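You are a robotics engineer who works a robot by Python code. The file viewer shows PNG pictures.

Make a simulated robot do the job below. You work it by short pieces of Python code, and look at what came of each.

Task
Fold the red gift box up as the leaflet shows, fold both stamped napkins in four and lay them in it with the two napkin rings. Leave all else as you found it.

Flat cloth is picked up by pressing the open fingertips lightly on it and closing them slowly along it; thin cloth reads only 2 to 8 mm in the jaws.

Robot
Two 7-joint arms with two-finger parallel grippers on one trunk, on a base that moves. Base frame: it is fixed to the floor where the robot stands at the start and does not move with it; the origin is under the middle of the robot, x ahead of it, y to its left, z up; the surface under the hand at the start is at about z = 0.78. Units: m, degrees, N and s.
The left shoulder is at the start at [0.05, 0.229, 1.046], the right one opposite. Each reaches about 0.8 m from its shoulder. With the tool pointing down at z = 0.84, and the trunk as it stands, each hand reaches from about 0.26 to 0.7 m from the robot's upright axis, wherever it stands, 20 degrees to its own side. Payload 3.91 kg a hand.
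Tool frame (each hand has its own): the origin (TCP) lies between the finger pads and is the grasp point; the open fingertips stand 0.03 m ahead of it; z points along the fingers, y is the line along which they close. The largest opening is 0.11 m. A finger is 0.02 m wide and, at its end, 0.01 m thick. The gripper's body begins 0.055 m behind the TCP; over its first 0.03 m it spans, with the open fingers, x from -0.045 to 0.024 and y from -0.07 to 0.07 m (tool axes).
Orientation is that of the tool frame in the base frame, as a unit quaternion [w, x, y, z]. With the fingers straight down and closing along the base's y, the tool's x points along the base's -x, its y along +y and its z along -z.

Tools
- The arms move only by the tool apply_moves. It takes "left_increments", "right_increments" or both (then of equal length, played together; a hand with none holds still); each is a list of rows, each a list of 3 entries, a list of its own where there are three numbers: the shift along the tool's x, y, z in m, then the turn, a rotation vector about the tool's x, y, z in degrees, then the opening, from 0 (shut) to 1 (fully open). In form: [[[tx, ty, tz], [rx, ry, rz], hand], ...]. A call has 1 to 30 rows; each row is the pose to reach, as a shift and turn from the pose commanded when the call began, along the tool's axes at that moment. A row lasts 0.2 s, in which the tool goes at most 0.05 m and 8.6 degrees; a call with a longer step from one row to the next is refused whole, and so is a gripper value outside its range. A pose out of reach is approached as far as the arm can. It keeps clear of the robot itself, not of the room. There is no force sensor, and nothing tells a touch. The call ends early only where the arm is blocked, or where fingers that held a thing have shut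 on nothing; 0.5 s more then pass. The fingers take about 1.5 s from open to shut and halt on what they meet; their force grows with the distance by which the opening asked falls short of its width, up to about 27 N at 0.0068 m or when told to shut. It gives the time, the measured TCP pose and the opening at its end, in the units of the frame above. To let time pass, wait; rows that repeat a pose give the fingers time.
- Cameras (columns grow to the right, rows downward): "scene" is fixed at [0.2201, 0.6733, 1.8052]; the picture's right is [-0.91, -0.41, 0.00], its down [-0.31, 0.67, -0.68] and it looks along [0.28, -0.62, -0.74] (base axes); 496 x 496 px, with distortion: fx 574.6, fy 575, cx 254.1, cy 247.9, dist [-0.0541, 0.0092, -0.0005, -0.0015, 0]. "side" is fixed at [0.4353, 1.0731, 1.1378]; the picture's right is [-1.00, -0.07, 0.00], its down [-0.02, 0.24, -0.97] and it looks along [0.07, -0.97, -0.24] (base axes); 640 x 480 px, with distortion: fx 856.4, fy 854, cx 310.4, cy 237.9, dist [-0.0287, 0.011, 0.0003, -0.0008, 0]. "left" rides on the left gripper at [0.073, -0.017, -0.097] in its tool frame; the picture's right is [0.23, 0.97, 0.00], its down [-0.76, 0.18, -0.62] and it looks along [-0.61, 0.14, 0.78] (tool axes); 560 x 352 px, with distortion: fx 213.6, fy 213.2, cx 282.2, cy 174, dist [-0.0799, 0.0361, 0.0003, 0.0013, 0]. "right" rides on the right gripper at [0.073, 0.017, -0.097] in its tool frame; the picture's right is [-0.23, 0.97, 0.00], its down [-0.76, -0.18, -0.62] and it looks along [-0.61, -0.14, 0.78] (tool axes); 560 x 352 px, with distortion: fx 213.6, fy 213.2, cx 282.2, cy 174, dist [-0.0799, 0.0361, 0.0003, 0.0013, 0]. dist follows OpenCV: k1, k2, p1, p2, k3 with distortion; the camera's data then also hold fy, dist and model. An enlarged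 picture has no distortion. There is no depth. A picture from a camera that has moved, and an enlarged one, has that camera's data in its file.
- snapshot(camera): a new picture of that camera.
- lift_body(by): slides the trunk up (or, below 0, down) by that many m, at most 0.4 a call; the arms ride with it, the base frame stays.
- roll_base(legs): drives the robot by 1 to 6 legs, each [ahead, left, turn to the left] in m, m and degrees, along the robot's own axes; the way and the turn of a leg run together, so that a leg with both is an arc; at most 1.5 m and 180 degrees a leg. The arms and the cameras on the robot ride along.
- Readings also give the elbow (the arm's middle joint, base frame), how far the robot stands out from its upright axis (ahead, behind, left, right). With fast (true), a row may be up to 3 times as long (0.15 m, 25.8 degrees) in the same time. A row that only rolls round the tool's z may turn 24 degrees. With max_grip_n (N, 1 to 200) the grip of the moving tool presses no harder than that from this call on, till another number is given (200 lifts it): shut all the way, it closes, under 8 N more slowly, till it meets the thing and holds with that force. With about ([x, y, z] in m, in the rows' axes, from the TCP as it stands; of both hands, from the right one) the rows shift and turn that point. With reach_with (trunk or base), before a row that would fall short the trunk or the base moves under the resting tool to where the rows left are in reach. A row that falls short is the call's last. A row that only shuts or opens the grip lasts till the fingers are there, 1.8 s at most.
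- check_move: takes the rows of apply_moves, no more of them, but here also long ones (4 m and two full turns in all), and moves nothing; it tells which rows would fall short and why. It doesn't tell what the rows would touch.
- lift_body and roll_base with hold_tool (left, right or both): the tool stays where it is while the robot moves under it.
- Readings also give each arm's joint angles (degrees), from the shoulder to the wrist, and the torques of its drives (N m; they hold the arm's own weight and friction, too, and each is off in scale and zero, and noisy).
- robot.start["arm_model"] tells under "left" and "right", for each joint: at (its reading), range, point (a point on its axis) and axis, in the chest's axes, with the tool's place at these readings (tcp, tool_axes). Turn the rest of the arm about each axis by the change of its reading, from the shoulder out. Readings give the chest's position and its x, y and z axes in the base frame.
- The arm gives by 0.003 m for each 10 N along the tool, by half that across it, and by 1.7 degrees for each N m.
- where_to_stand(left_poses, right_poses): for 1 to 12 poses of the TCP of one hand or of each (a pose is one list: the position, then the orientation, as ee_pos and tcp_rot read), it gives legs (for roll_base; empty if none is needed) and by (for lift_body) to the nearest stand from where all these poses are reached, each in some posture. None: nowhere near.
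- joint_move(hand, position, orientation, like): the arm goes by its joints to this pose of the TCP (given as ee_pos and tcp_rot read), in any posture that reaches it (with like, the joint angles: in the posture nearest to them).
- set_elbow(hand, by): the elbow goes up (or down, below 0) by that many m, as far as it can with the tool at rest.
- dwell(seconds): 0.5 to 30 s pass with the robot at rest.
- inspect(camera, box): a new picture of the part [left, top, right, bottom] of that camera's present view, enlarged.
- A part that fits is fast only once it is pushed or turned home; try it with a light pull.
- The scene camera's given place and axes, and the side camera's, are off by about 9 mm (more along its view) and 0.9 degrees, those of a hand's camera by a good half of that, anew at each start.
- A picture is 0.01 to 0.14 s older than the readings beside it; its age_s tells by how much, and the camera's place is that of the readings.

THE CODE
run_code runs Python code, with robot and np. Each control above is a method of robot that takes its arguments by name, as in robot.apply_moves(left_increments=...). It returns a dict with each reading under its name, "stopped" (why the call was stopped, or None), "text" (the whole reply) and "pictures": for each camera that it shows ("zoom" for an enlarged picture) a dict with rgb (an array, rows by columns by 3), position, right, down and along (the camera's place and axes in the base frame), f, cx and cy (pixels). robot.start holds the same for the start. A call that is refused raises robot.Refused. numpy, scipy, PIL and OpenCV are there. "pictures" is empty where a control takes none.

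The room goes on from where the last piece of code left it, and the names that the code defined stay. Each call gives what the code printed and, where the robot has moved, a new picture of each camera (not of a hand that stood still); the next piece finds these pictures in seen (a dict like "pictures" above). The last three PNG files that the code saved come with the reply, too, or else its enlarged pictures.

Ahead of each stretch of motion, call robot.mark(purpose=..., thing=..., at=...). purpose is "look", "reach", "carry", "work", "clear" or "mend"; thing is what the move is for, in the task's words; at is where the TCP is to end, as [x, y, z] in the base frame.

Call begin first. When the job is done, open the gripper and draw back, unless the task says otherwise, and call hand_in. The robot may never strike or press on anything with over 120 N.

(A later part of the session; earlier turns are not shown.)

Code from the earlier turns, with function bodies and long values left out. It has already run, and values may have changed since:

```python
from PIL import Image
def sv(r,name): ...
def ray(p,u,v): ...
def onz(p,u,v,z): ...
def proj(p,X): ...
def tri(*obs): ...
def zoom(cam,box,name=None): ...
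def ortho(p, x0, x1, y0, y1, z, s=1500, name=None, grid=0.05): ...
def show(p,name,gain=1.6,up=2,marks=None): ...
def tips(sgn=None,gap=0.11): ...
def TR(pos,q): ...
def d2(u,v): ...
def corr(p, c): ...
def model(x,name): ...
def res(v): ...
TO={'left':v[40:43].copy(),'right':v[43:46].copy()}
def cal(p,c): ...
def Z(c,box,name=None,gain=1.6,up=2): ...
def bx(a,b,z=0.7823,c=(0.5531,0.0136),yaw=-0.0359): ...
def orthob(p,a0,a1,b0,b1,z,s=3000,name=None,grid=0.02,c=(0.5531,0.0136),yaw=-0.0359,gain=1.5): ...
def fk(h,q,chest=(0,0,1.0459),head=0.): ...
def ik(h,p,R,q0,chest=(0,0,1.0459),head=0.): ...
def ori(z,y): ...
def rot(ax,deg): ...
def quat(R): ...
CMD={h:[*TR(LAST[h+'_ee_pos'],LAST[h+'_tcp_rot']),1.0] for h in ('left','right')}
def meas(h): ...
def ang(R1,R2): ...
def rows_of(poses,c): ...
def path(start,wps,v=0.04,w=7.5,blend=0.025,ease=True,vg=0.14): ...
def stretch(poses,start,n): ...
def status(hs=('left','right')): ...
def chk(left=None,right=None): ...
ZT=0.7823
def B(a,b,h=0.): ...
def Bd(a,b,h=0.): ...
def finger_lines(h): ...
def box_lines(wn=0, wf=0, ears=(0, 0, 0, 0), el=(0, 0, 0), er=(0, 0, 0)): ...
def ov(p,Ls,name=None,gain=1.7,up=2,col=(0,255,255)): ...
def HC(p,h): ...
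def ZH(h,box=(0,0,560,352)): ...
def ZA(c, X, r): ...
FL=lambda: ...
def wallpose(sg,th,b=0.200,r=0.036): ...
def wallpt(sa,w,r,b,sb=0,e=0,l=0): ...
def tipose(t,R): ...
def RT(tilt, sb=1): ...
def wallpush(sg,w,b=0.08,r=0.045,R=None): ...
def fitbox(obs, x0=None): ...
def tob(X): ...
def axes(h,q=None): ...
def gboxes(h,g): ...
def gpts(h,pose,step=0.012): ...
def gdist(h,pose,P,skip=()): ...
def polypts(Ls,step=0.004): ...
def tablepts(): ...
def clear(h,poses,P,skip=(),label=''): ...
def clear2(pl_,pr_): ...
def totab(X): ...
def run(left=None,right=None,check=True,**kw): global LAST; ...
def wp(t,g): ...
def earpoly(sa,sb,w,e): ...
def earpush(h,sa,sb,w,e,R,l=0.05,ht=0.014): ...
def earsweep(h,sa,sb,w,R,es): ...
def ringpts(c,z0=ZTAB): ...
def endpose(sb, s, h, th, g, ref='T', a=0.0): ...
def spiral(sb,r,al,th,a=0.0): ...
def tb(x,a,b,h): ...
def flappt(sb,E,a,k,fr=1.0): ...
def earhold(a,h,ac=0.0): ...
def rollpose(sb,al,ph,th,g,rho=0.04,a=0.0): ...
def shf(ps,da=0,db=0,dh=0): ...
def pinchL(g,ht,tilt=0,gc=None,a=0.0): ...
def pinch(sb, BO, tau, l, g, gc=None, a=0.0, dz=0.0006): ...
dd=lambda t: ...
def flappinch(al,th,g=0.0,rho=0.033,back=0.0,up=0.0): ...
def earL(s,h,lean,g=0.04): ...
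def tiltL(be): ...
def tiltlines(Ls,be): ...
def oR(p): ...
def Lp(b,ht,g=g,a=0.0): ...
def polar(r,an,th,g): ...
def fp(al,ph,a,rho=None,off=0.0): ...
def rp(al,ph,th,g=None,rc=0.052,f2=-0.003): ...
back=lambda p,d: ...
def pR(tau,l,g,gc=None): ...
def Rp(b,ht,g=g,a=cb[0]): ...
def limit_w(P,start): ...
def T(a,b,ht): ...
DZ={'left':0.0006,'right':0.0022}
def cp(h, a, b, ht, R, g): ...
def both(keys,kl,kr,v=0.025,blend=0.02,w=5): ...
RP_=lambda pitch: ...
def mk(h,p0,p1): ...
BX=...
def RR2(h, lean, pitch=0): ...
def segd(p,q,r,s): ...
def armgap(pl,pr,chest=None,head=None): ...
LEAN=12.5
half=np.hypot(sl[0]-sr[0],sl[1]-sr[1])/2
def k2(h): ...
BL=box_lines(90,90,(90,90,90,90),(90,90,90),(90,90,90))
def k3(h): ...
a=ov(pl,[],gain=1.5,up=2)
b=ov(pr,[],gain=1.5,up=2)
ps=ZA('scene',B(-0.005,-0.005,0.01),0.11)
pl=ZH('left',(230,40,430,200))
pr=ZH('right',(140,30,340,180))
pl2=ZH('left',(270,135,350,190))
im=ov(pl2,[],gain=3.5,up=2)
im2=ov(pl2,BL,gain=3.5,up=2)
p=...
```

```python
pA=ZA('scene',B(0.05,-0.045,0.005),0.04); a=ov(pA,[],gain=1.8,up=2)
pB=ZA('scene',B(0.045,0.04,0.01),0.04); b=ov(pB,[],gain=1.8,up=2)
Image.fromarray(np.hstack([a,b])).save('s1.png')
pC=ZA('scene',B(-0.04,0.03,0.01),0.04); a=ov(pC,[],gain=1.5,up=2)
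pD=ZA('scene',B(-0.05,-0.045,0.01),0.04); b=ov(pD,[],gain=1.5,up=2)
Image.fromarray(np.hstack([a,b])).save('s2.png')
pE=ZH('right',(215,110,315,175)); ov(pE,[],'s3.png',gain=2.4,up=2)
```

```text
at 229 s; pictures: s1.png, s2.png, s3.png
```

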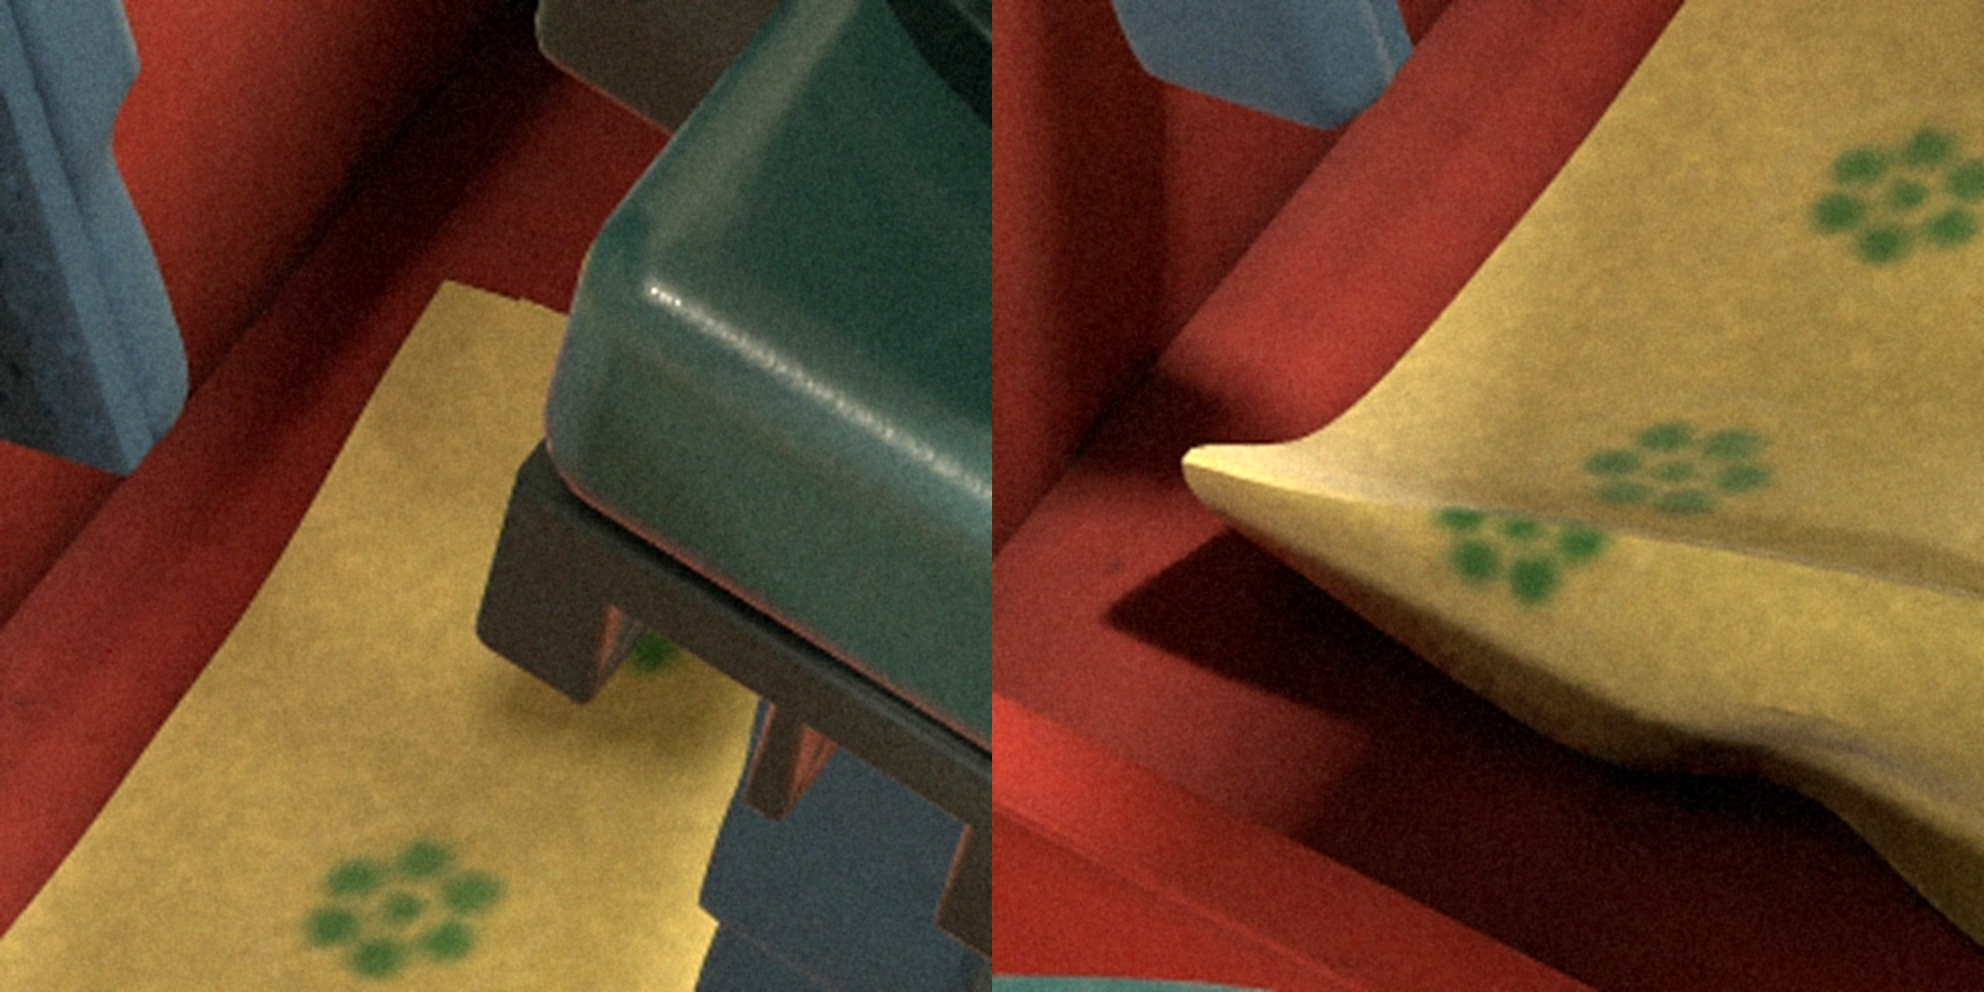

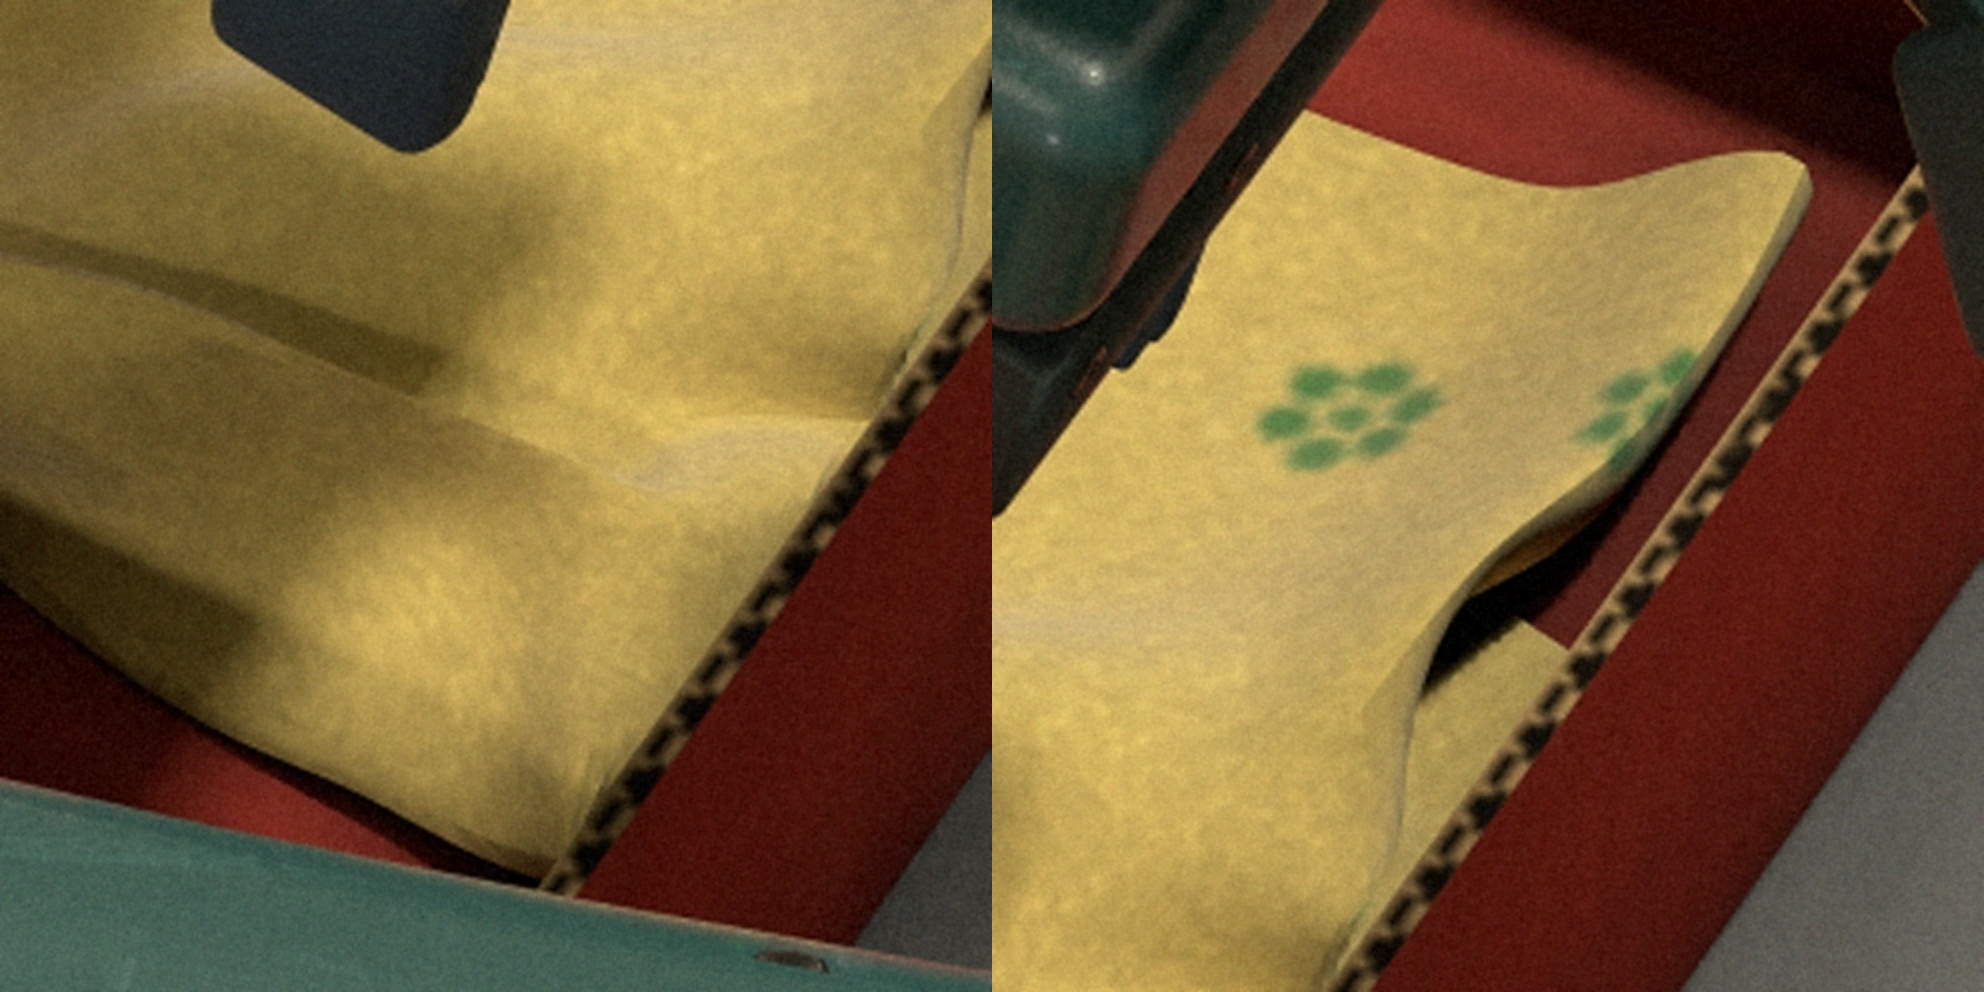

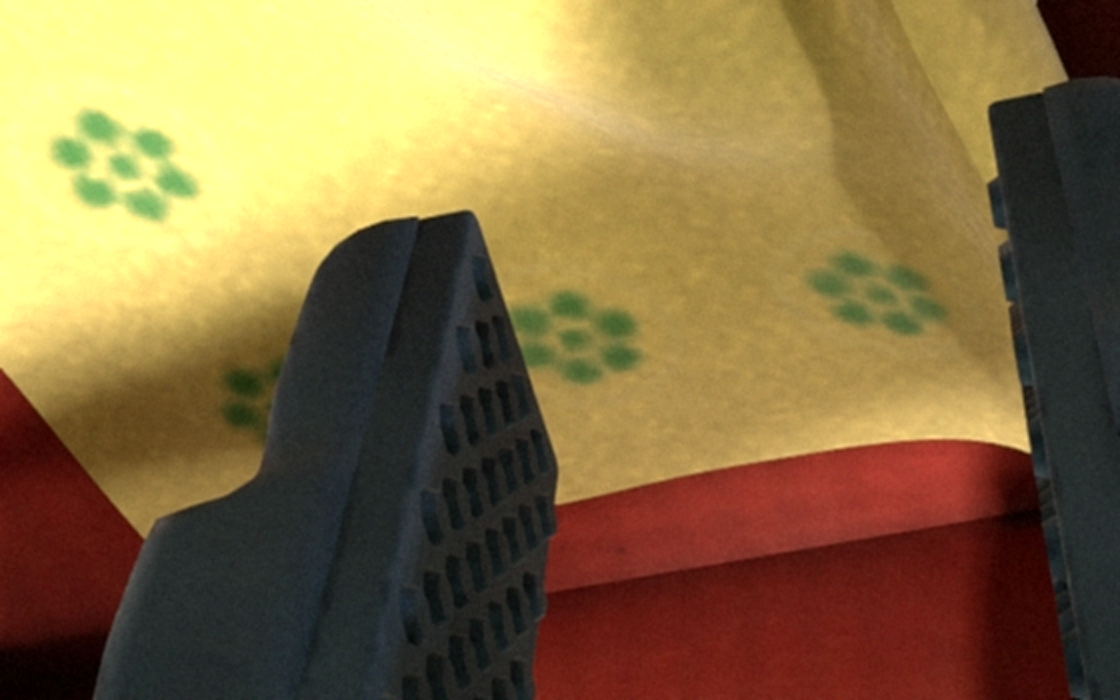

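```python
def TT(nm,*o):
    X,e=tri(*[(p,*d2(u,v)) for p,u,v in o]);print(nm,tob(X).round(4),np.round(np.array(e)*1000,1))
TT('ridge junction',(ps,610,660),(pl,332,492),(pr,762,218))
TT('flower1',(ps,711,420),(pr,411,339),(pl,608,484))
TT('flower2',(pr,497,452),(pl,648,391))
TT('flower far',(ps,353,431),(pl,559,244),(pr,685,524))
TT('flower far2',(ps,269,529),(pl,412,217),(pr,813,506))
TT('flower fold',(ps,212,556),(pl,312,240))
TT('F',(ps,92,528),(pl,307,82))
TT('near-left',(pl,246,514),(pr,884,92))
pF=ZH('left',(265,125,325,170)); 
Ls=[[B(a,0.0,0.012),B(a,0.07,0.012)] for a in (-0.06,-0.05,-0.04)]+[[B(-0.07,b,0.012),B(-0.02,b,0.012)] for b in (0.02,0.035,0.05)]
ov(pF,Ls,'s1.png',gain=1.2,up=2)
pG=ZH('right',(245,40,315,100)); ov(pG,Ls,'s2.png',gain=1.6,up=2)
ov(pC,Ls,'s3.png',gain=1.5,up=2)
print(gboxes('right',0.3))
```

```text
ridge junction [-0.0457  0.03    0.0162] [6.3 3.8 3.6]
flower1 [-0.0304 -0.0486  0.0051] [2.  2.2 3.1]
flower2 [ 0.0041 -0.0431  0.0047] [2.2 2.2]
flower far [ 0.037  -0.0052  0.0054] [1.4 2.8 2. ]
flower far2 [0.0369 0.0292 0.0083] [1.3 2.5 1.8]
flower fold [0.0358 0.0515 0.024 ] [1. 1.]
F [0.0641 0.0574 0.0215] [1.6 1.6]
near-left [-0.058   0.0559  0.0157] [0.6 0.6]
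{'tip-': array([[-0.0105,  0.0105],
       [-0.0275, -0.0165],
       [ 0.003 ,  0.03  ]]), 'mid-': array([[-0.011 ,  0.011 ],
       [-0.0355, -0.0165],
       [-0.035 ,  0.003 ]]), 'car-': array([[-0.013 ,  0.013 ],
       [-0.0415, -0.0155],
       [-0.055 , -0.034 ]]), 'tip+': array([[-0.0105,  0.0105],
       [ 0.0165,  0.0275],
       [ 0.003 ,  0.03  ]]), 'mid+': array([[-0.011 ,  0.011 ],
       [ 0.0165,  0.0355],
       [-0.035 ,  0.003 ]]), 'car+': array([[-0.013 ,  0.013 ],
       [ 0.0155,  0.0415],
       [-0.055 , -0.034 ]]), 'body': array([[-0.024,  0.024],
       [-0.07 ,  0.07 ],
       [-0.105, -0.054]]), 'side': array([[-0.045, -0.024],
       [-0.04 ,  0.04 ],
       [-0.1  , -0.06 ]]), 'neck': array([[-0.036,  0.036],
       [-0.036,  0.036],
       [-0.15 , -0.105]]), 'wrist': array([[-0.05 ,  0.05 ],
       [-0.05 ,  0.05 ],
       [-0.235, -0.15 ]]), 'cam': array([[ 0.058,  0.102],
       [-0.002,  0.038],
       [-0.128, -0.088]]), 'arm': array([[ 0.03 ,  0.07 ],
       [ 0.   ,  0.024],
       [-0.14 , -0.11 ]])}
at 229 s; pictures: s1.png, s2.png, s3.png
```

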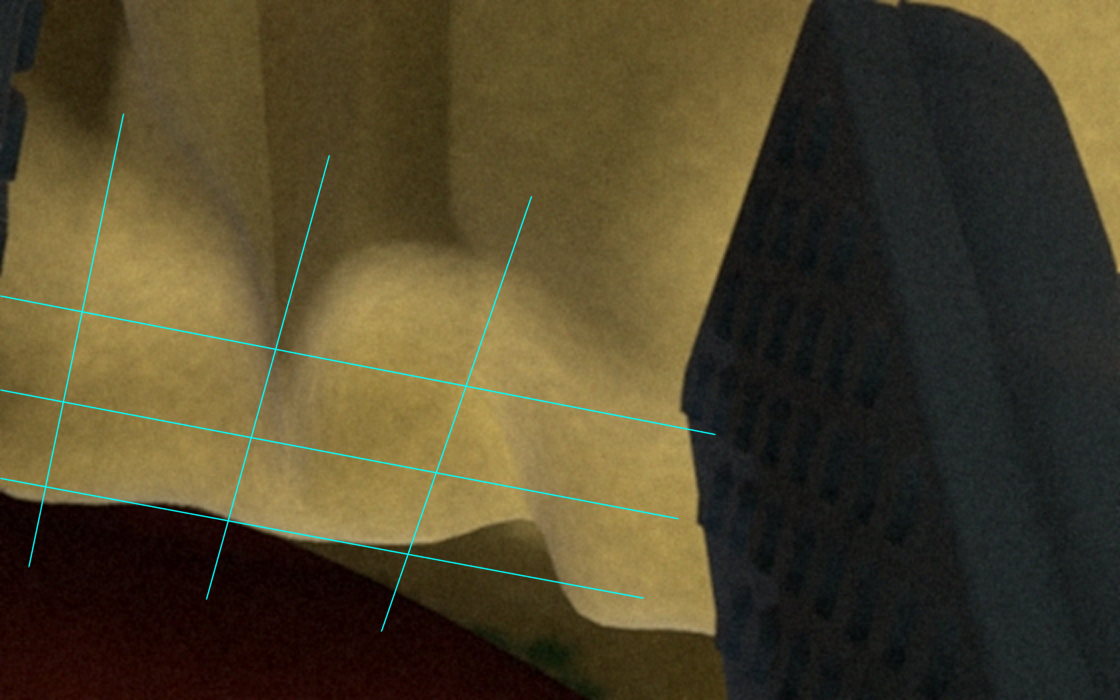

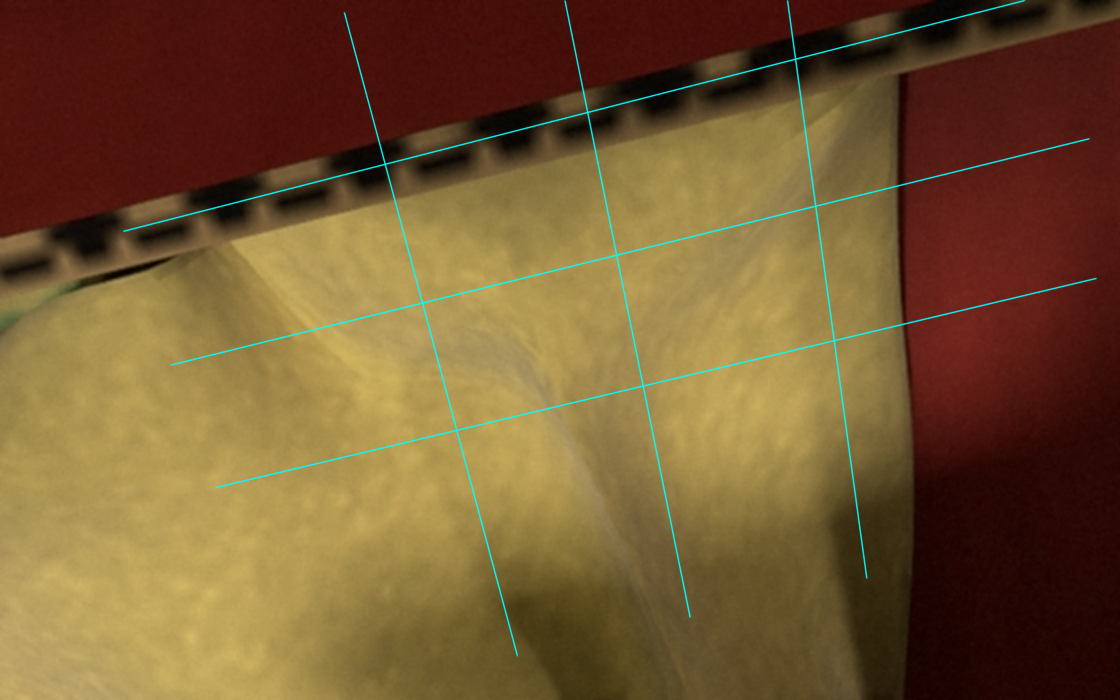

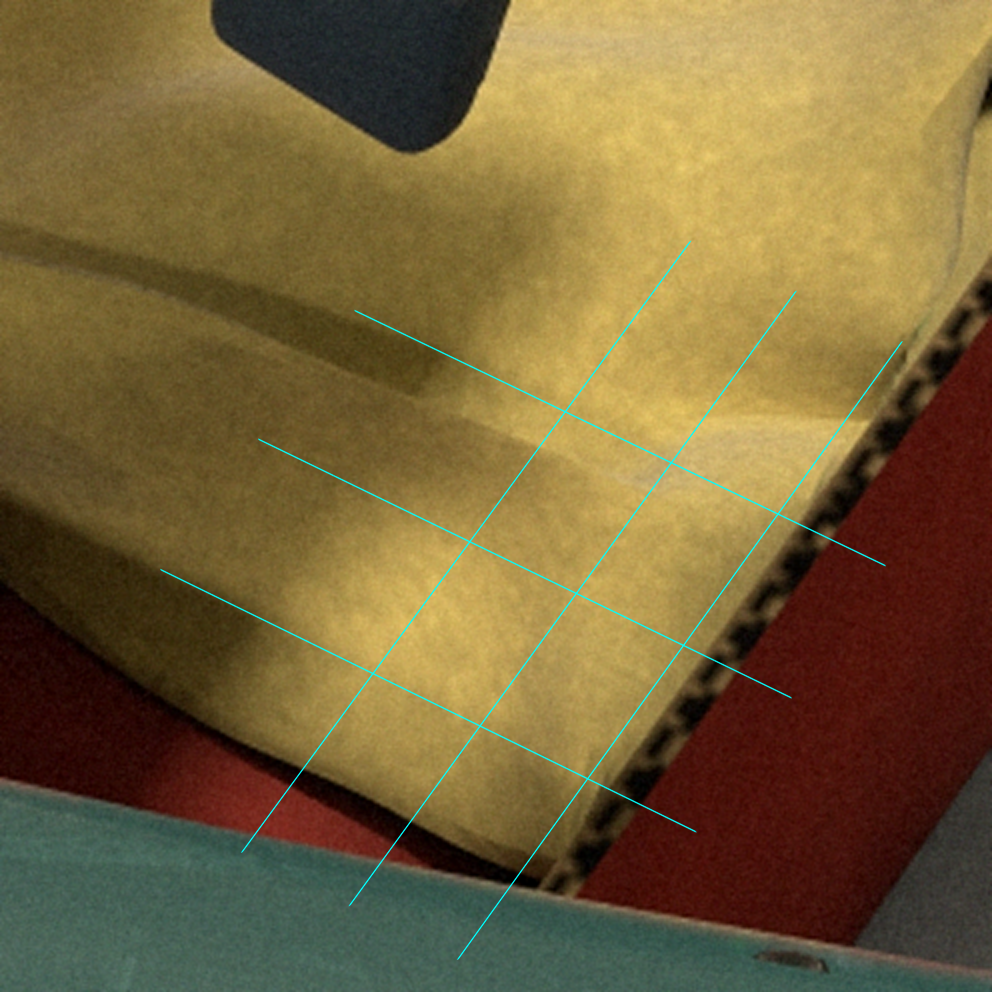

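```python
kr=lambda a,b,h,lean,pitch,g:cp('right',a,b,h+0.0023,RR2('right',lean,pitch),g)
P1=path(CMD['right'],[kr(-0.047,0.031,0.045,4,0,0.026)+(0.025,),kr(-0.047,0.031,0.007,3,0,0.026)+(0.012,)],blend=0.02,w=5)
e=P1[-1];es=(e[0],e[1],0.03)
P2=path(es,[kr(-0.048,0.046,0.018,3,-4,0.0033)+(0.012,),kr(-0.052,0.080,0.011,3,-10,0.0033)+(0.012,)],blend=0.015,w=5)
P3=[kr(-0.052,0.080,0.011,3,-10,0.016)]+path(kr(-0.052,0.080,0.011,3,-10,0.016),[kr(-0.05,0.071,0.06,3,-10,0.016)+(0.02,),kr(-0.048,0.06,0.1,3,-10,0.016)+(0.03,)])
for P,l in((P1,'down'),(P2,'pull'),(P3,'rise')):
    clear('right',P,BX,label=l);clear2([CMD['left']],P)
r=chk(right=P1+P2+P3)
armgap(CMD['left'],P2[-1]);armgap(CMD['left'],P3[-1])
```

```text
down min 21.5 mm row 6 / 7 car+ at [-0.083  0.05   0.064]
hands: min 28.9 mm ('side', 6, array([-0.006,  0.041,  0.192]))
pull min 15.2 mm row 5 / 6 mid+ at [-0.054  0.105  0.065]
hands: min 29.5 mm ('side', 0, array([-0.007,  0.004,  0.193]))
rise min 8.9 mm row 0 / 7 mid+ at [-0.054  0.105  0.065]
hands: min 29.7 mm ('side', 6, array([-0.008,  0.002,  0.186]))
20 rows: every row is in reach
left [  91.   20.  -90.   87.  103.  -96. -115.] err 0.0 0.0 elb [0.55  0.29  1.081]
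right [  79.    8.  -92.  107. -106.   81.  -79.] err 0.0 0.0 elb [ 0.512 -0.275  1.015]
forearm axes gap 0.158
left [  91.   20.  -90.   87.  103.  -96. -115.] err 0.0 0.0 elb [0.55  0.29  1.081]
right [ 87.  11. -82. 110. -95.  89. -79.] err 0.0 0.0 elb [ 0.514 -0.293  1.06 ]
forearm axes gap 0.147
at 229 s; pictures: scene, side
```

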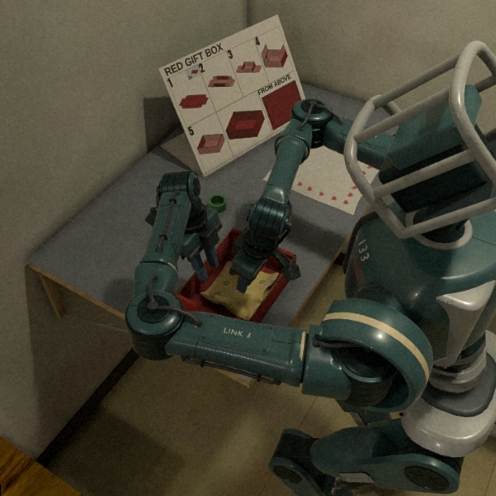

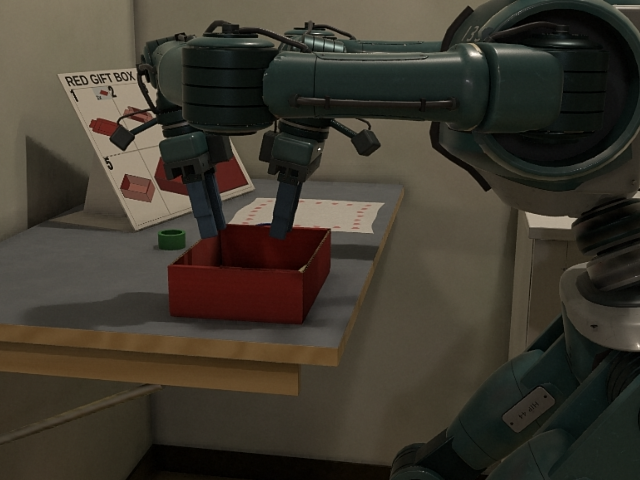

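```python
robot.mark(purpose='mend',thing='yellow stamped napkin (second fold lies askew)',at=[float(x) for x in P1[-1][0]])
run(right=P1)
status(('right',))
pl=ZH('left',(230,70,400,200));a=ov(pl,FL(),'s1.png',gain=1.7,up=2)
ps=ZA('scene',B(-0.03,0.02,0.01),0.07); ov(ps,[], 's2.png',gain=1.6,up=2)
```

```text
right pos [0.5227 0.0131 0.8213] err mm [ 0.5  0.  -0.2] ang 0.2 gap 0.0252 q [81.8, 9.6, -93.9, 107.3, -102.3, 88.0, -79.8] tq [11.32, 1.09, 5.35, 1.99, 0.07, 0.08, 0.1] elb [0.511, -0.286, 1.0281]
t 231.4 chest [0.1783, 0.0035, 1.0735] base [0.1848, 0.0029, -4.5]
at 231 s; pictures: scene, right, side, s1.png, s2.png
```

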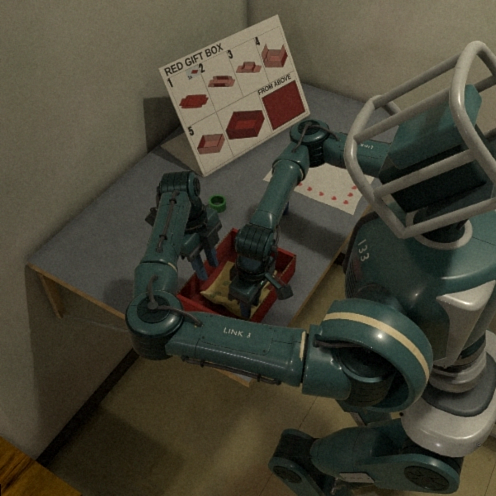

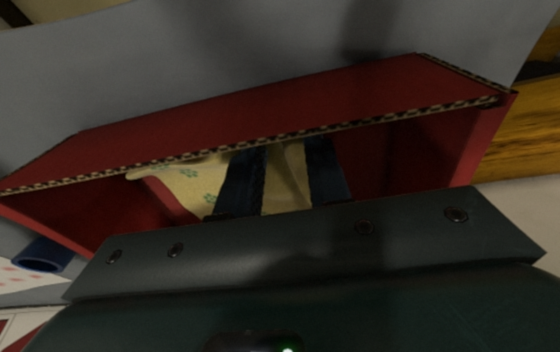

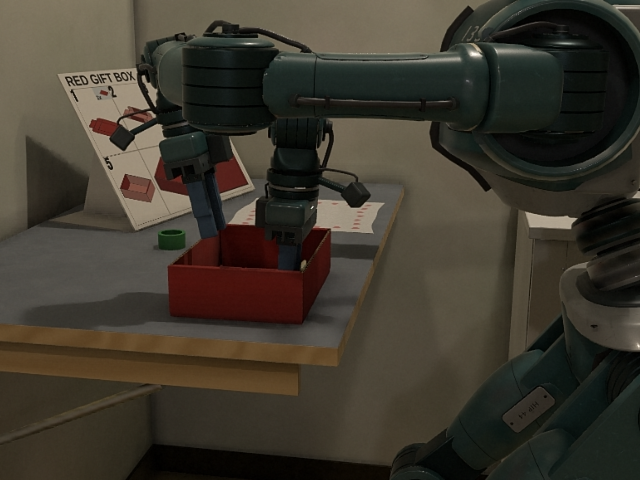

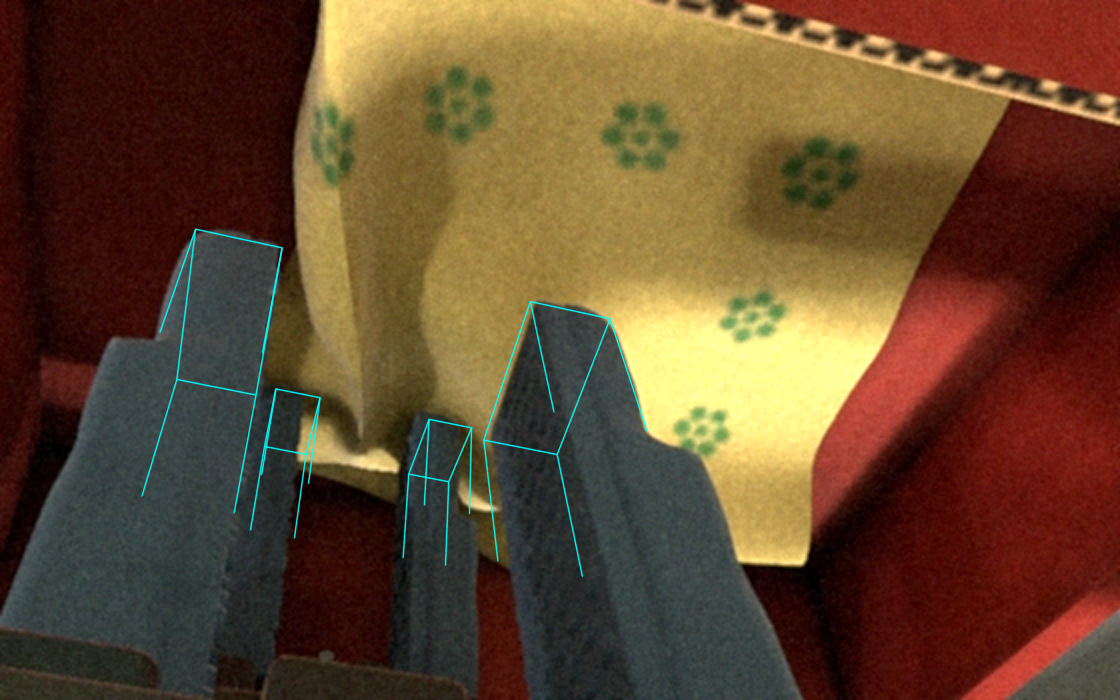

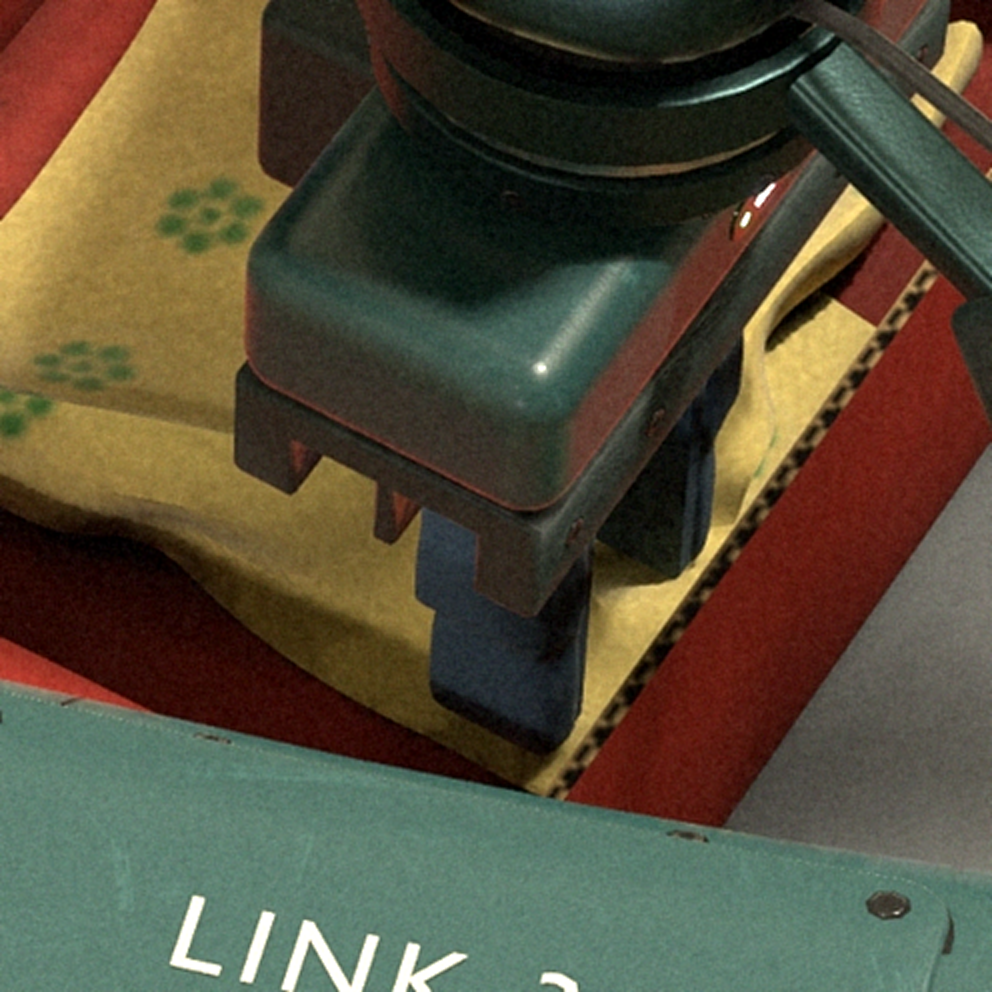

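```python
c=CMD['right']
run(right=[(c[0],c[1],0.0)],max_grip_n=12)
status(('right',))
pl=ZH('left',(230,70,400,200));a=ov(pl,[],'s1.png',gain=1.7,up=2)
ps=ZA('scene',B(-0.03,0.02,0.01),0.07); ov(ps,[], 's2.png',gain=1.6,up=2)
```

```text
right pos [0.5227 0.0131 0.8221] err mm [0.5 0.  0.6] ang 0.2 gap 0.0018 q [81.8, 9.7, -93.8, 107.3, -102.2, 88.0, -79.9] tq [12.18, 1.05, 5.66, 2.25, 0.12, 0.09, 0.09] elb [0.511, -0.286, 1.0281]
t 233.3 chest [0.1782, 0.0035, 1.0736] base [0.1848, 0.0029, -4.5]
at 234 s; pictures: scene, right, side, s1.png, s2.png
```

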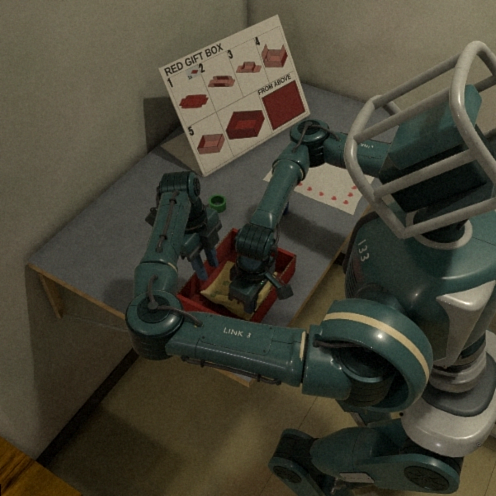

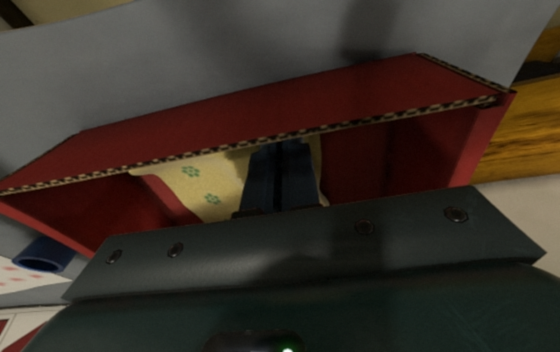

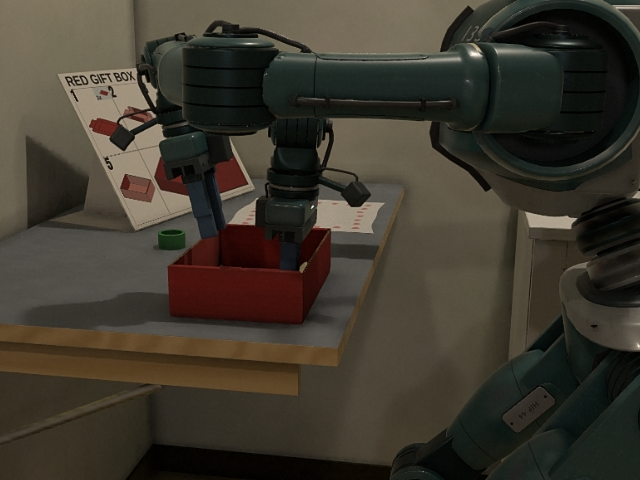

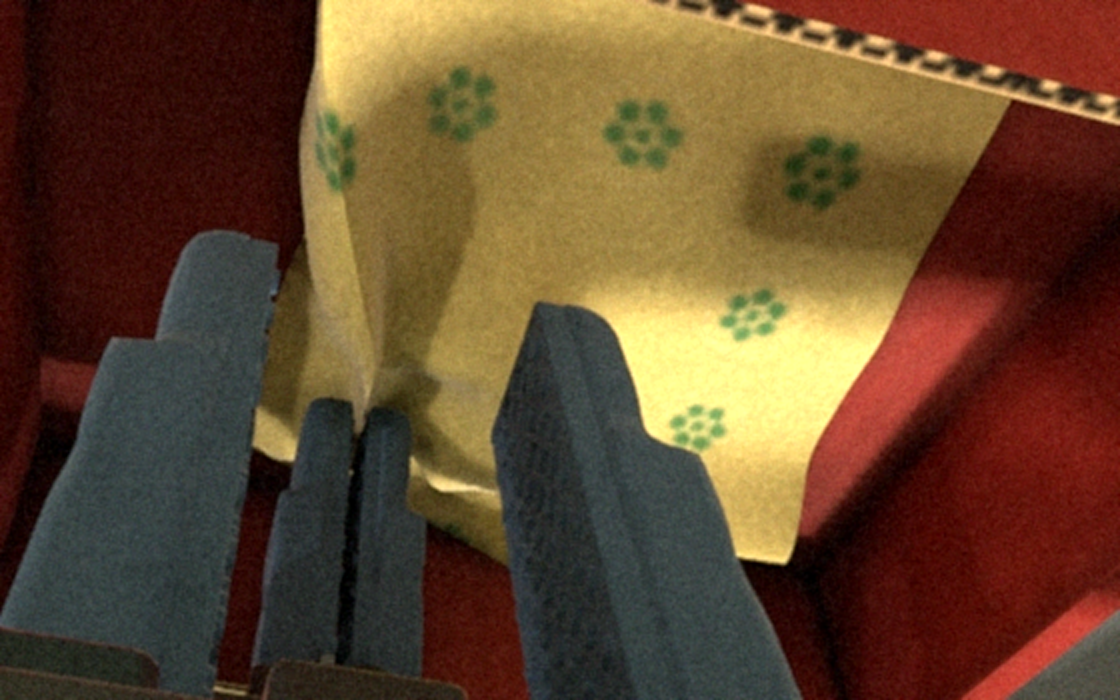

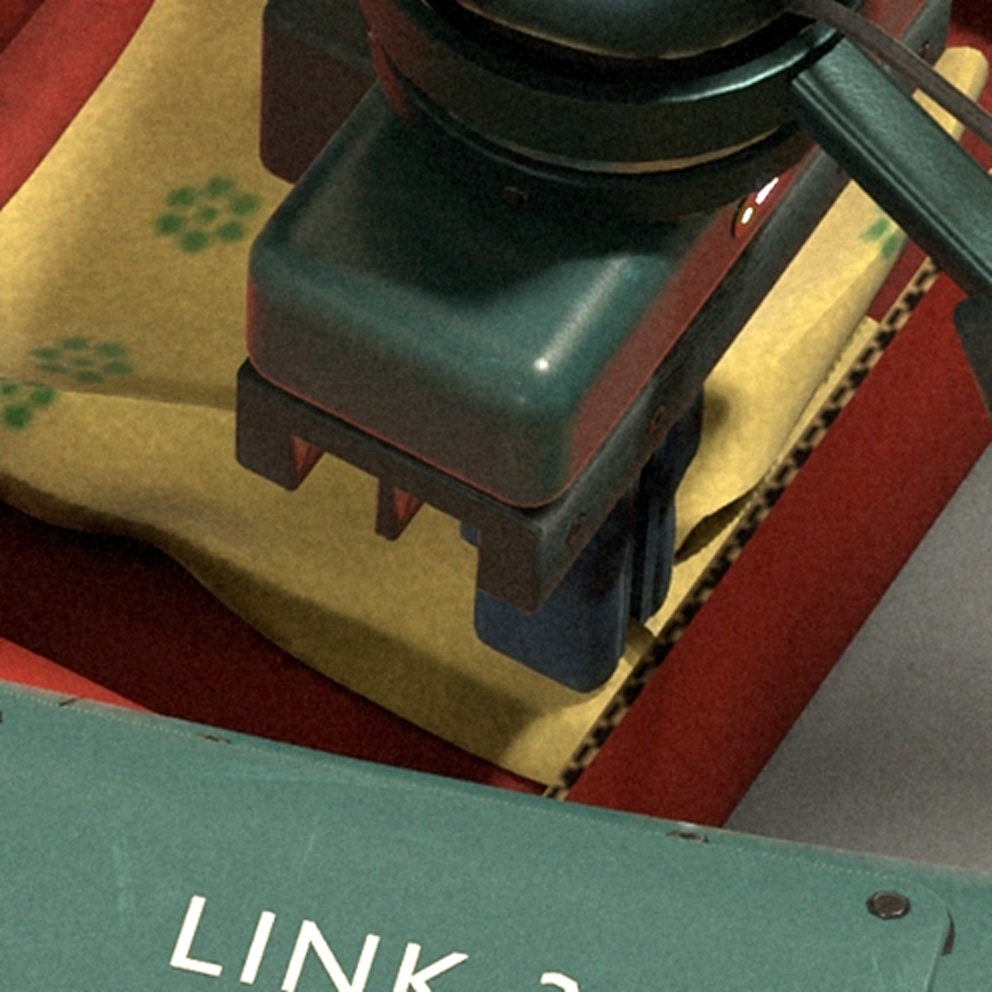

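```python
P2=path(CMD['right'],[kr(-0.049,0.046,0.020,3,-4,0.0)+(0.012,),kr(-0.054,0.080,0.012,3,-10,0.0)+(0.012,)],blend=0.015,w=5)
robot.mark(purpose='mend',thing='yellow stamped napkin (second fold lies askew)',at=[float(x) for x in P2[-1][0]])
run(right=P2)
status(('right',))
pl=ZH('left',(210,50,410,200));a=ov(pl,[],'s1.png',gain=1.7,up=2)
ps=ZA('scene',B(-0.005,0.01,0.01),0.11); ov(ps,[], 's2.png',gain=1.6,up=2)
pr=ZH('right',(60,90,340,250));ov(pr,[],'s3.png',gain=2,up=2)
```

```text
right pos [0.5211 0.0578 0.8261] err mm [0.9 0.4 0.1] ang 0.2 gap 0.0018 q [79.3, 7.5, -91.5, 106.5, -106.0, 81.0, -78.2] tq [11.45, 0.0, 5.55, 2.28, -0.08, -0.19, 0.13] elb [0.5111, -0.275, 1.0148]
t 235.1 chest [0.1783, 0.0035, 1.0735] base [0.1848, 0.0029, -4.5]
at 235 s; pictures: scene, right, side, s1.png, s2.png, s3.png
```

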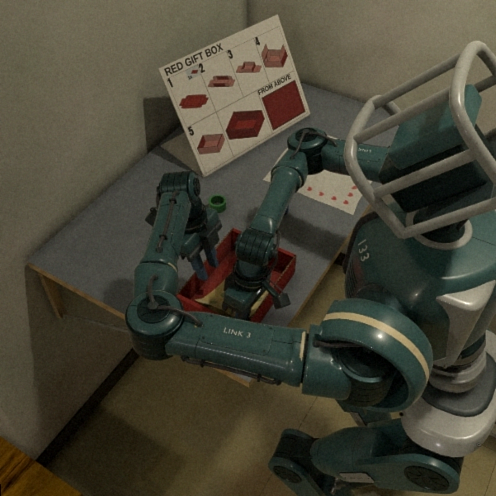

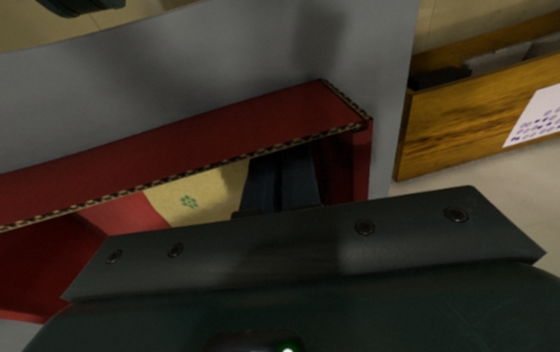

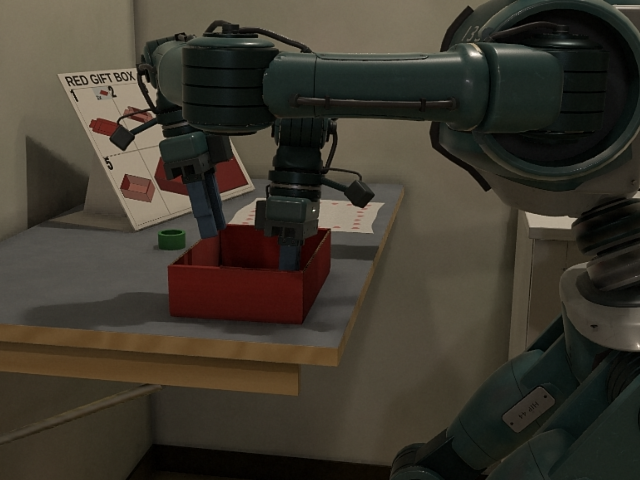

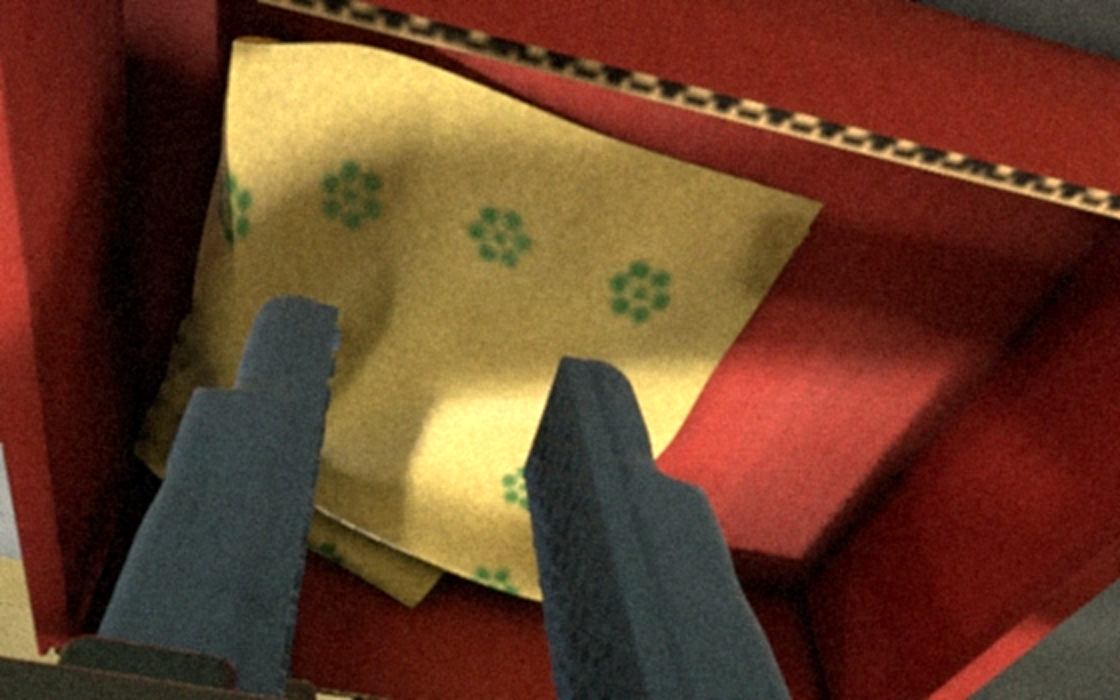

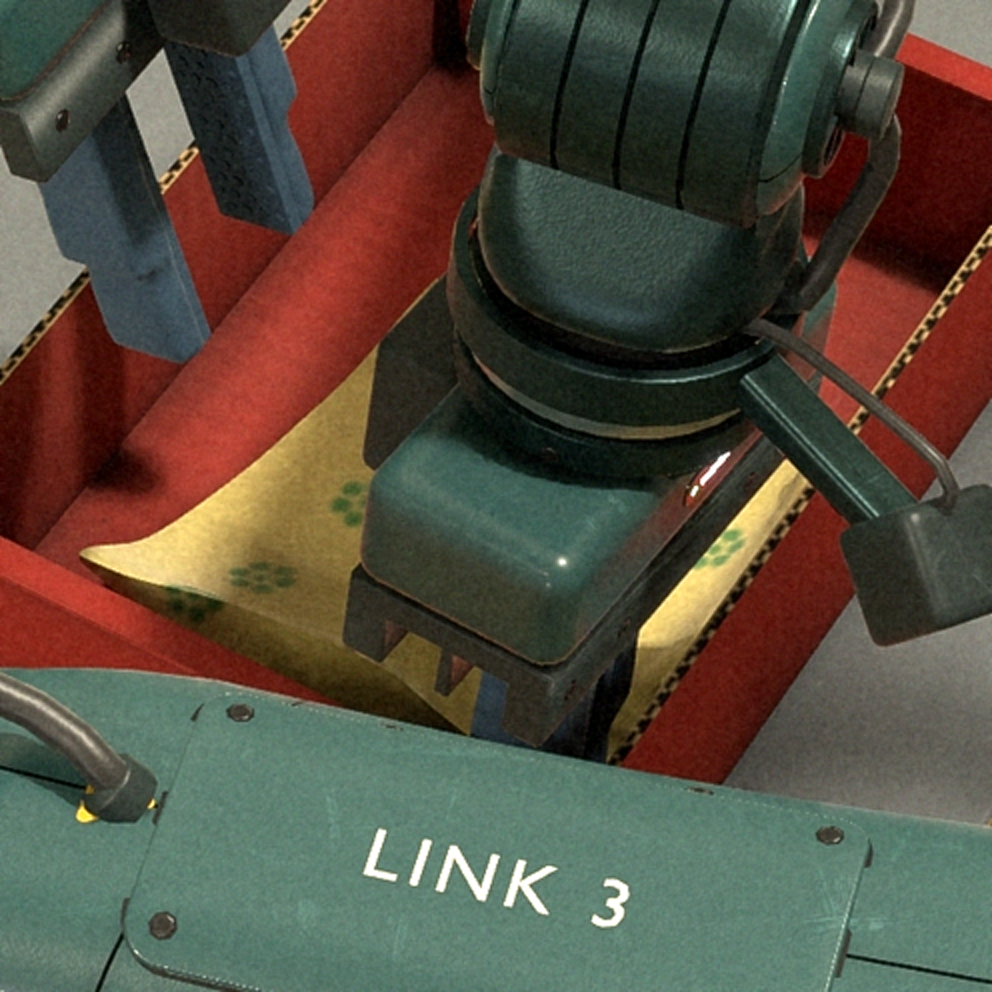

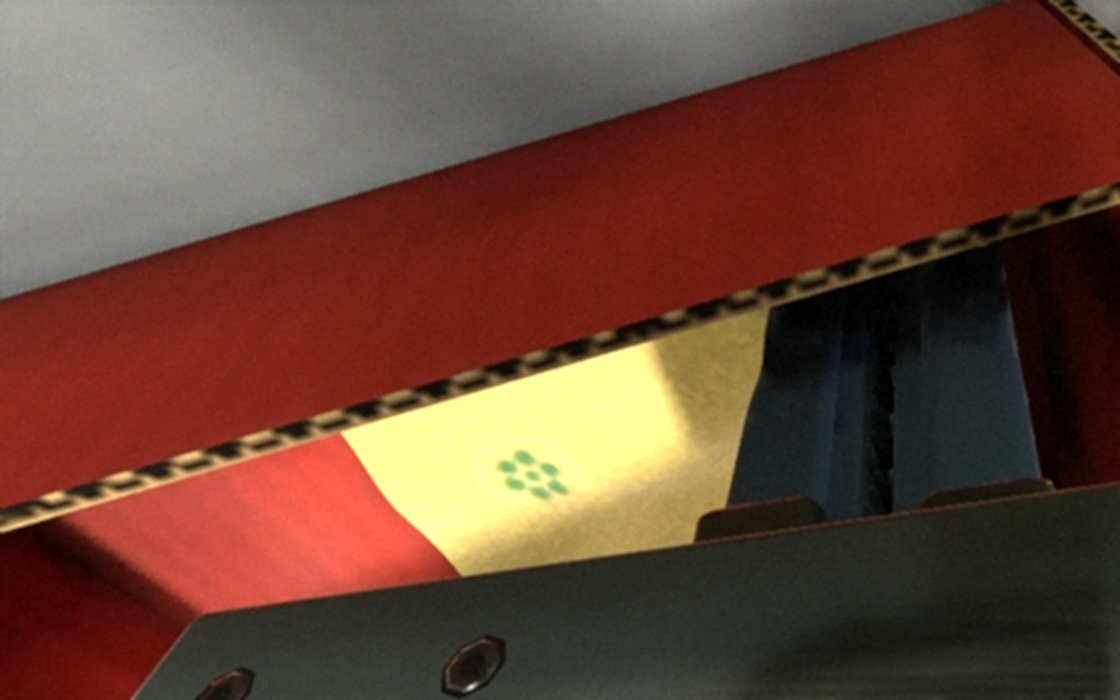

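```python
TT('F',(ps,82,553),(pl,233,42))
TT('flower fold',(ps,192,604),(pl,232,210))
TT('flower2',(ps,263,577),(pl,352,194))
for nm,(u,v),h in(('bottom near corner',(412,607),0.015),('far right',(823,205),0.003),('top fold flower',(495,585),0.015),('near-left',(135,452),0.004)): print(nm,tob(onz(pl,*d2(u,v),ZT+h)).round(3))
pH=ZA('scene',B(0.04,0.06,0.012),0.04);ov(pH,[],'s1.png',gain=2.2,up=2)
pI=ZH('left',(225,50,305,120));ov(pI,[],'s2.png',gain=2,up=2)
print(tob(CMD['left'][0]+0.03*CMD['left'][1][:,2]),tob(CMD['right'][0]+0.03*CMD['right'][1][:,2]))
```

```text
F [0.06   0.0816 0.0268] [1.5 1.5]
flower fold [0.0308 0.0806 0.0279] [0.6 0.6]
flower2 [0.0292 0.0583 0.0115] [1.7 1.7]
bottom near corner [-0.098  0.021  0.015]
far right [ 0.047 -0.036  0.003]
top fold flower [-0.081 -0.001  0.015]
near-left [-0.064  0.107  0.004]
[0.0464 0.0443 0.0883] [-0.0539  0.0777  0.0142]
at 235 s; pictures: s1.png, s2.png
```

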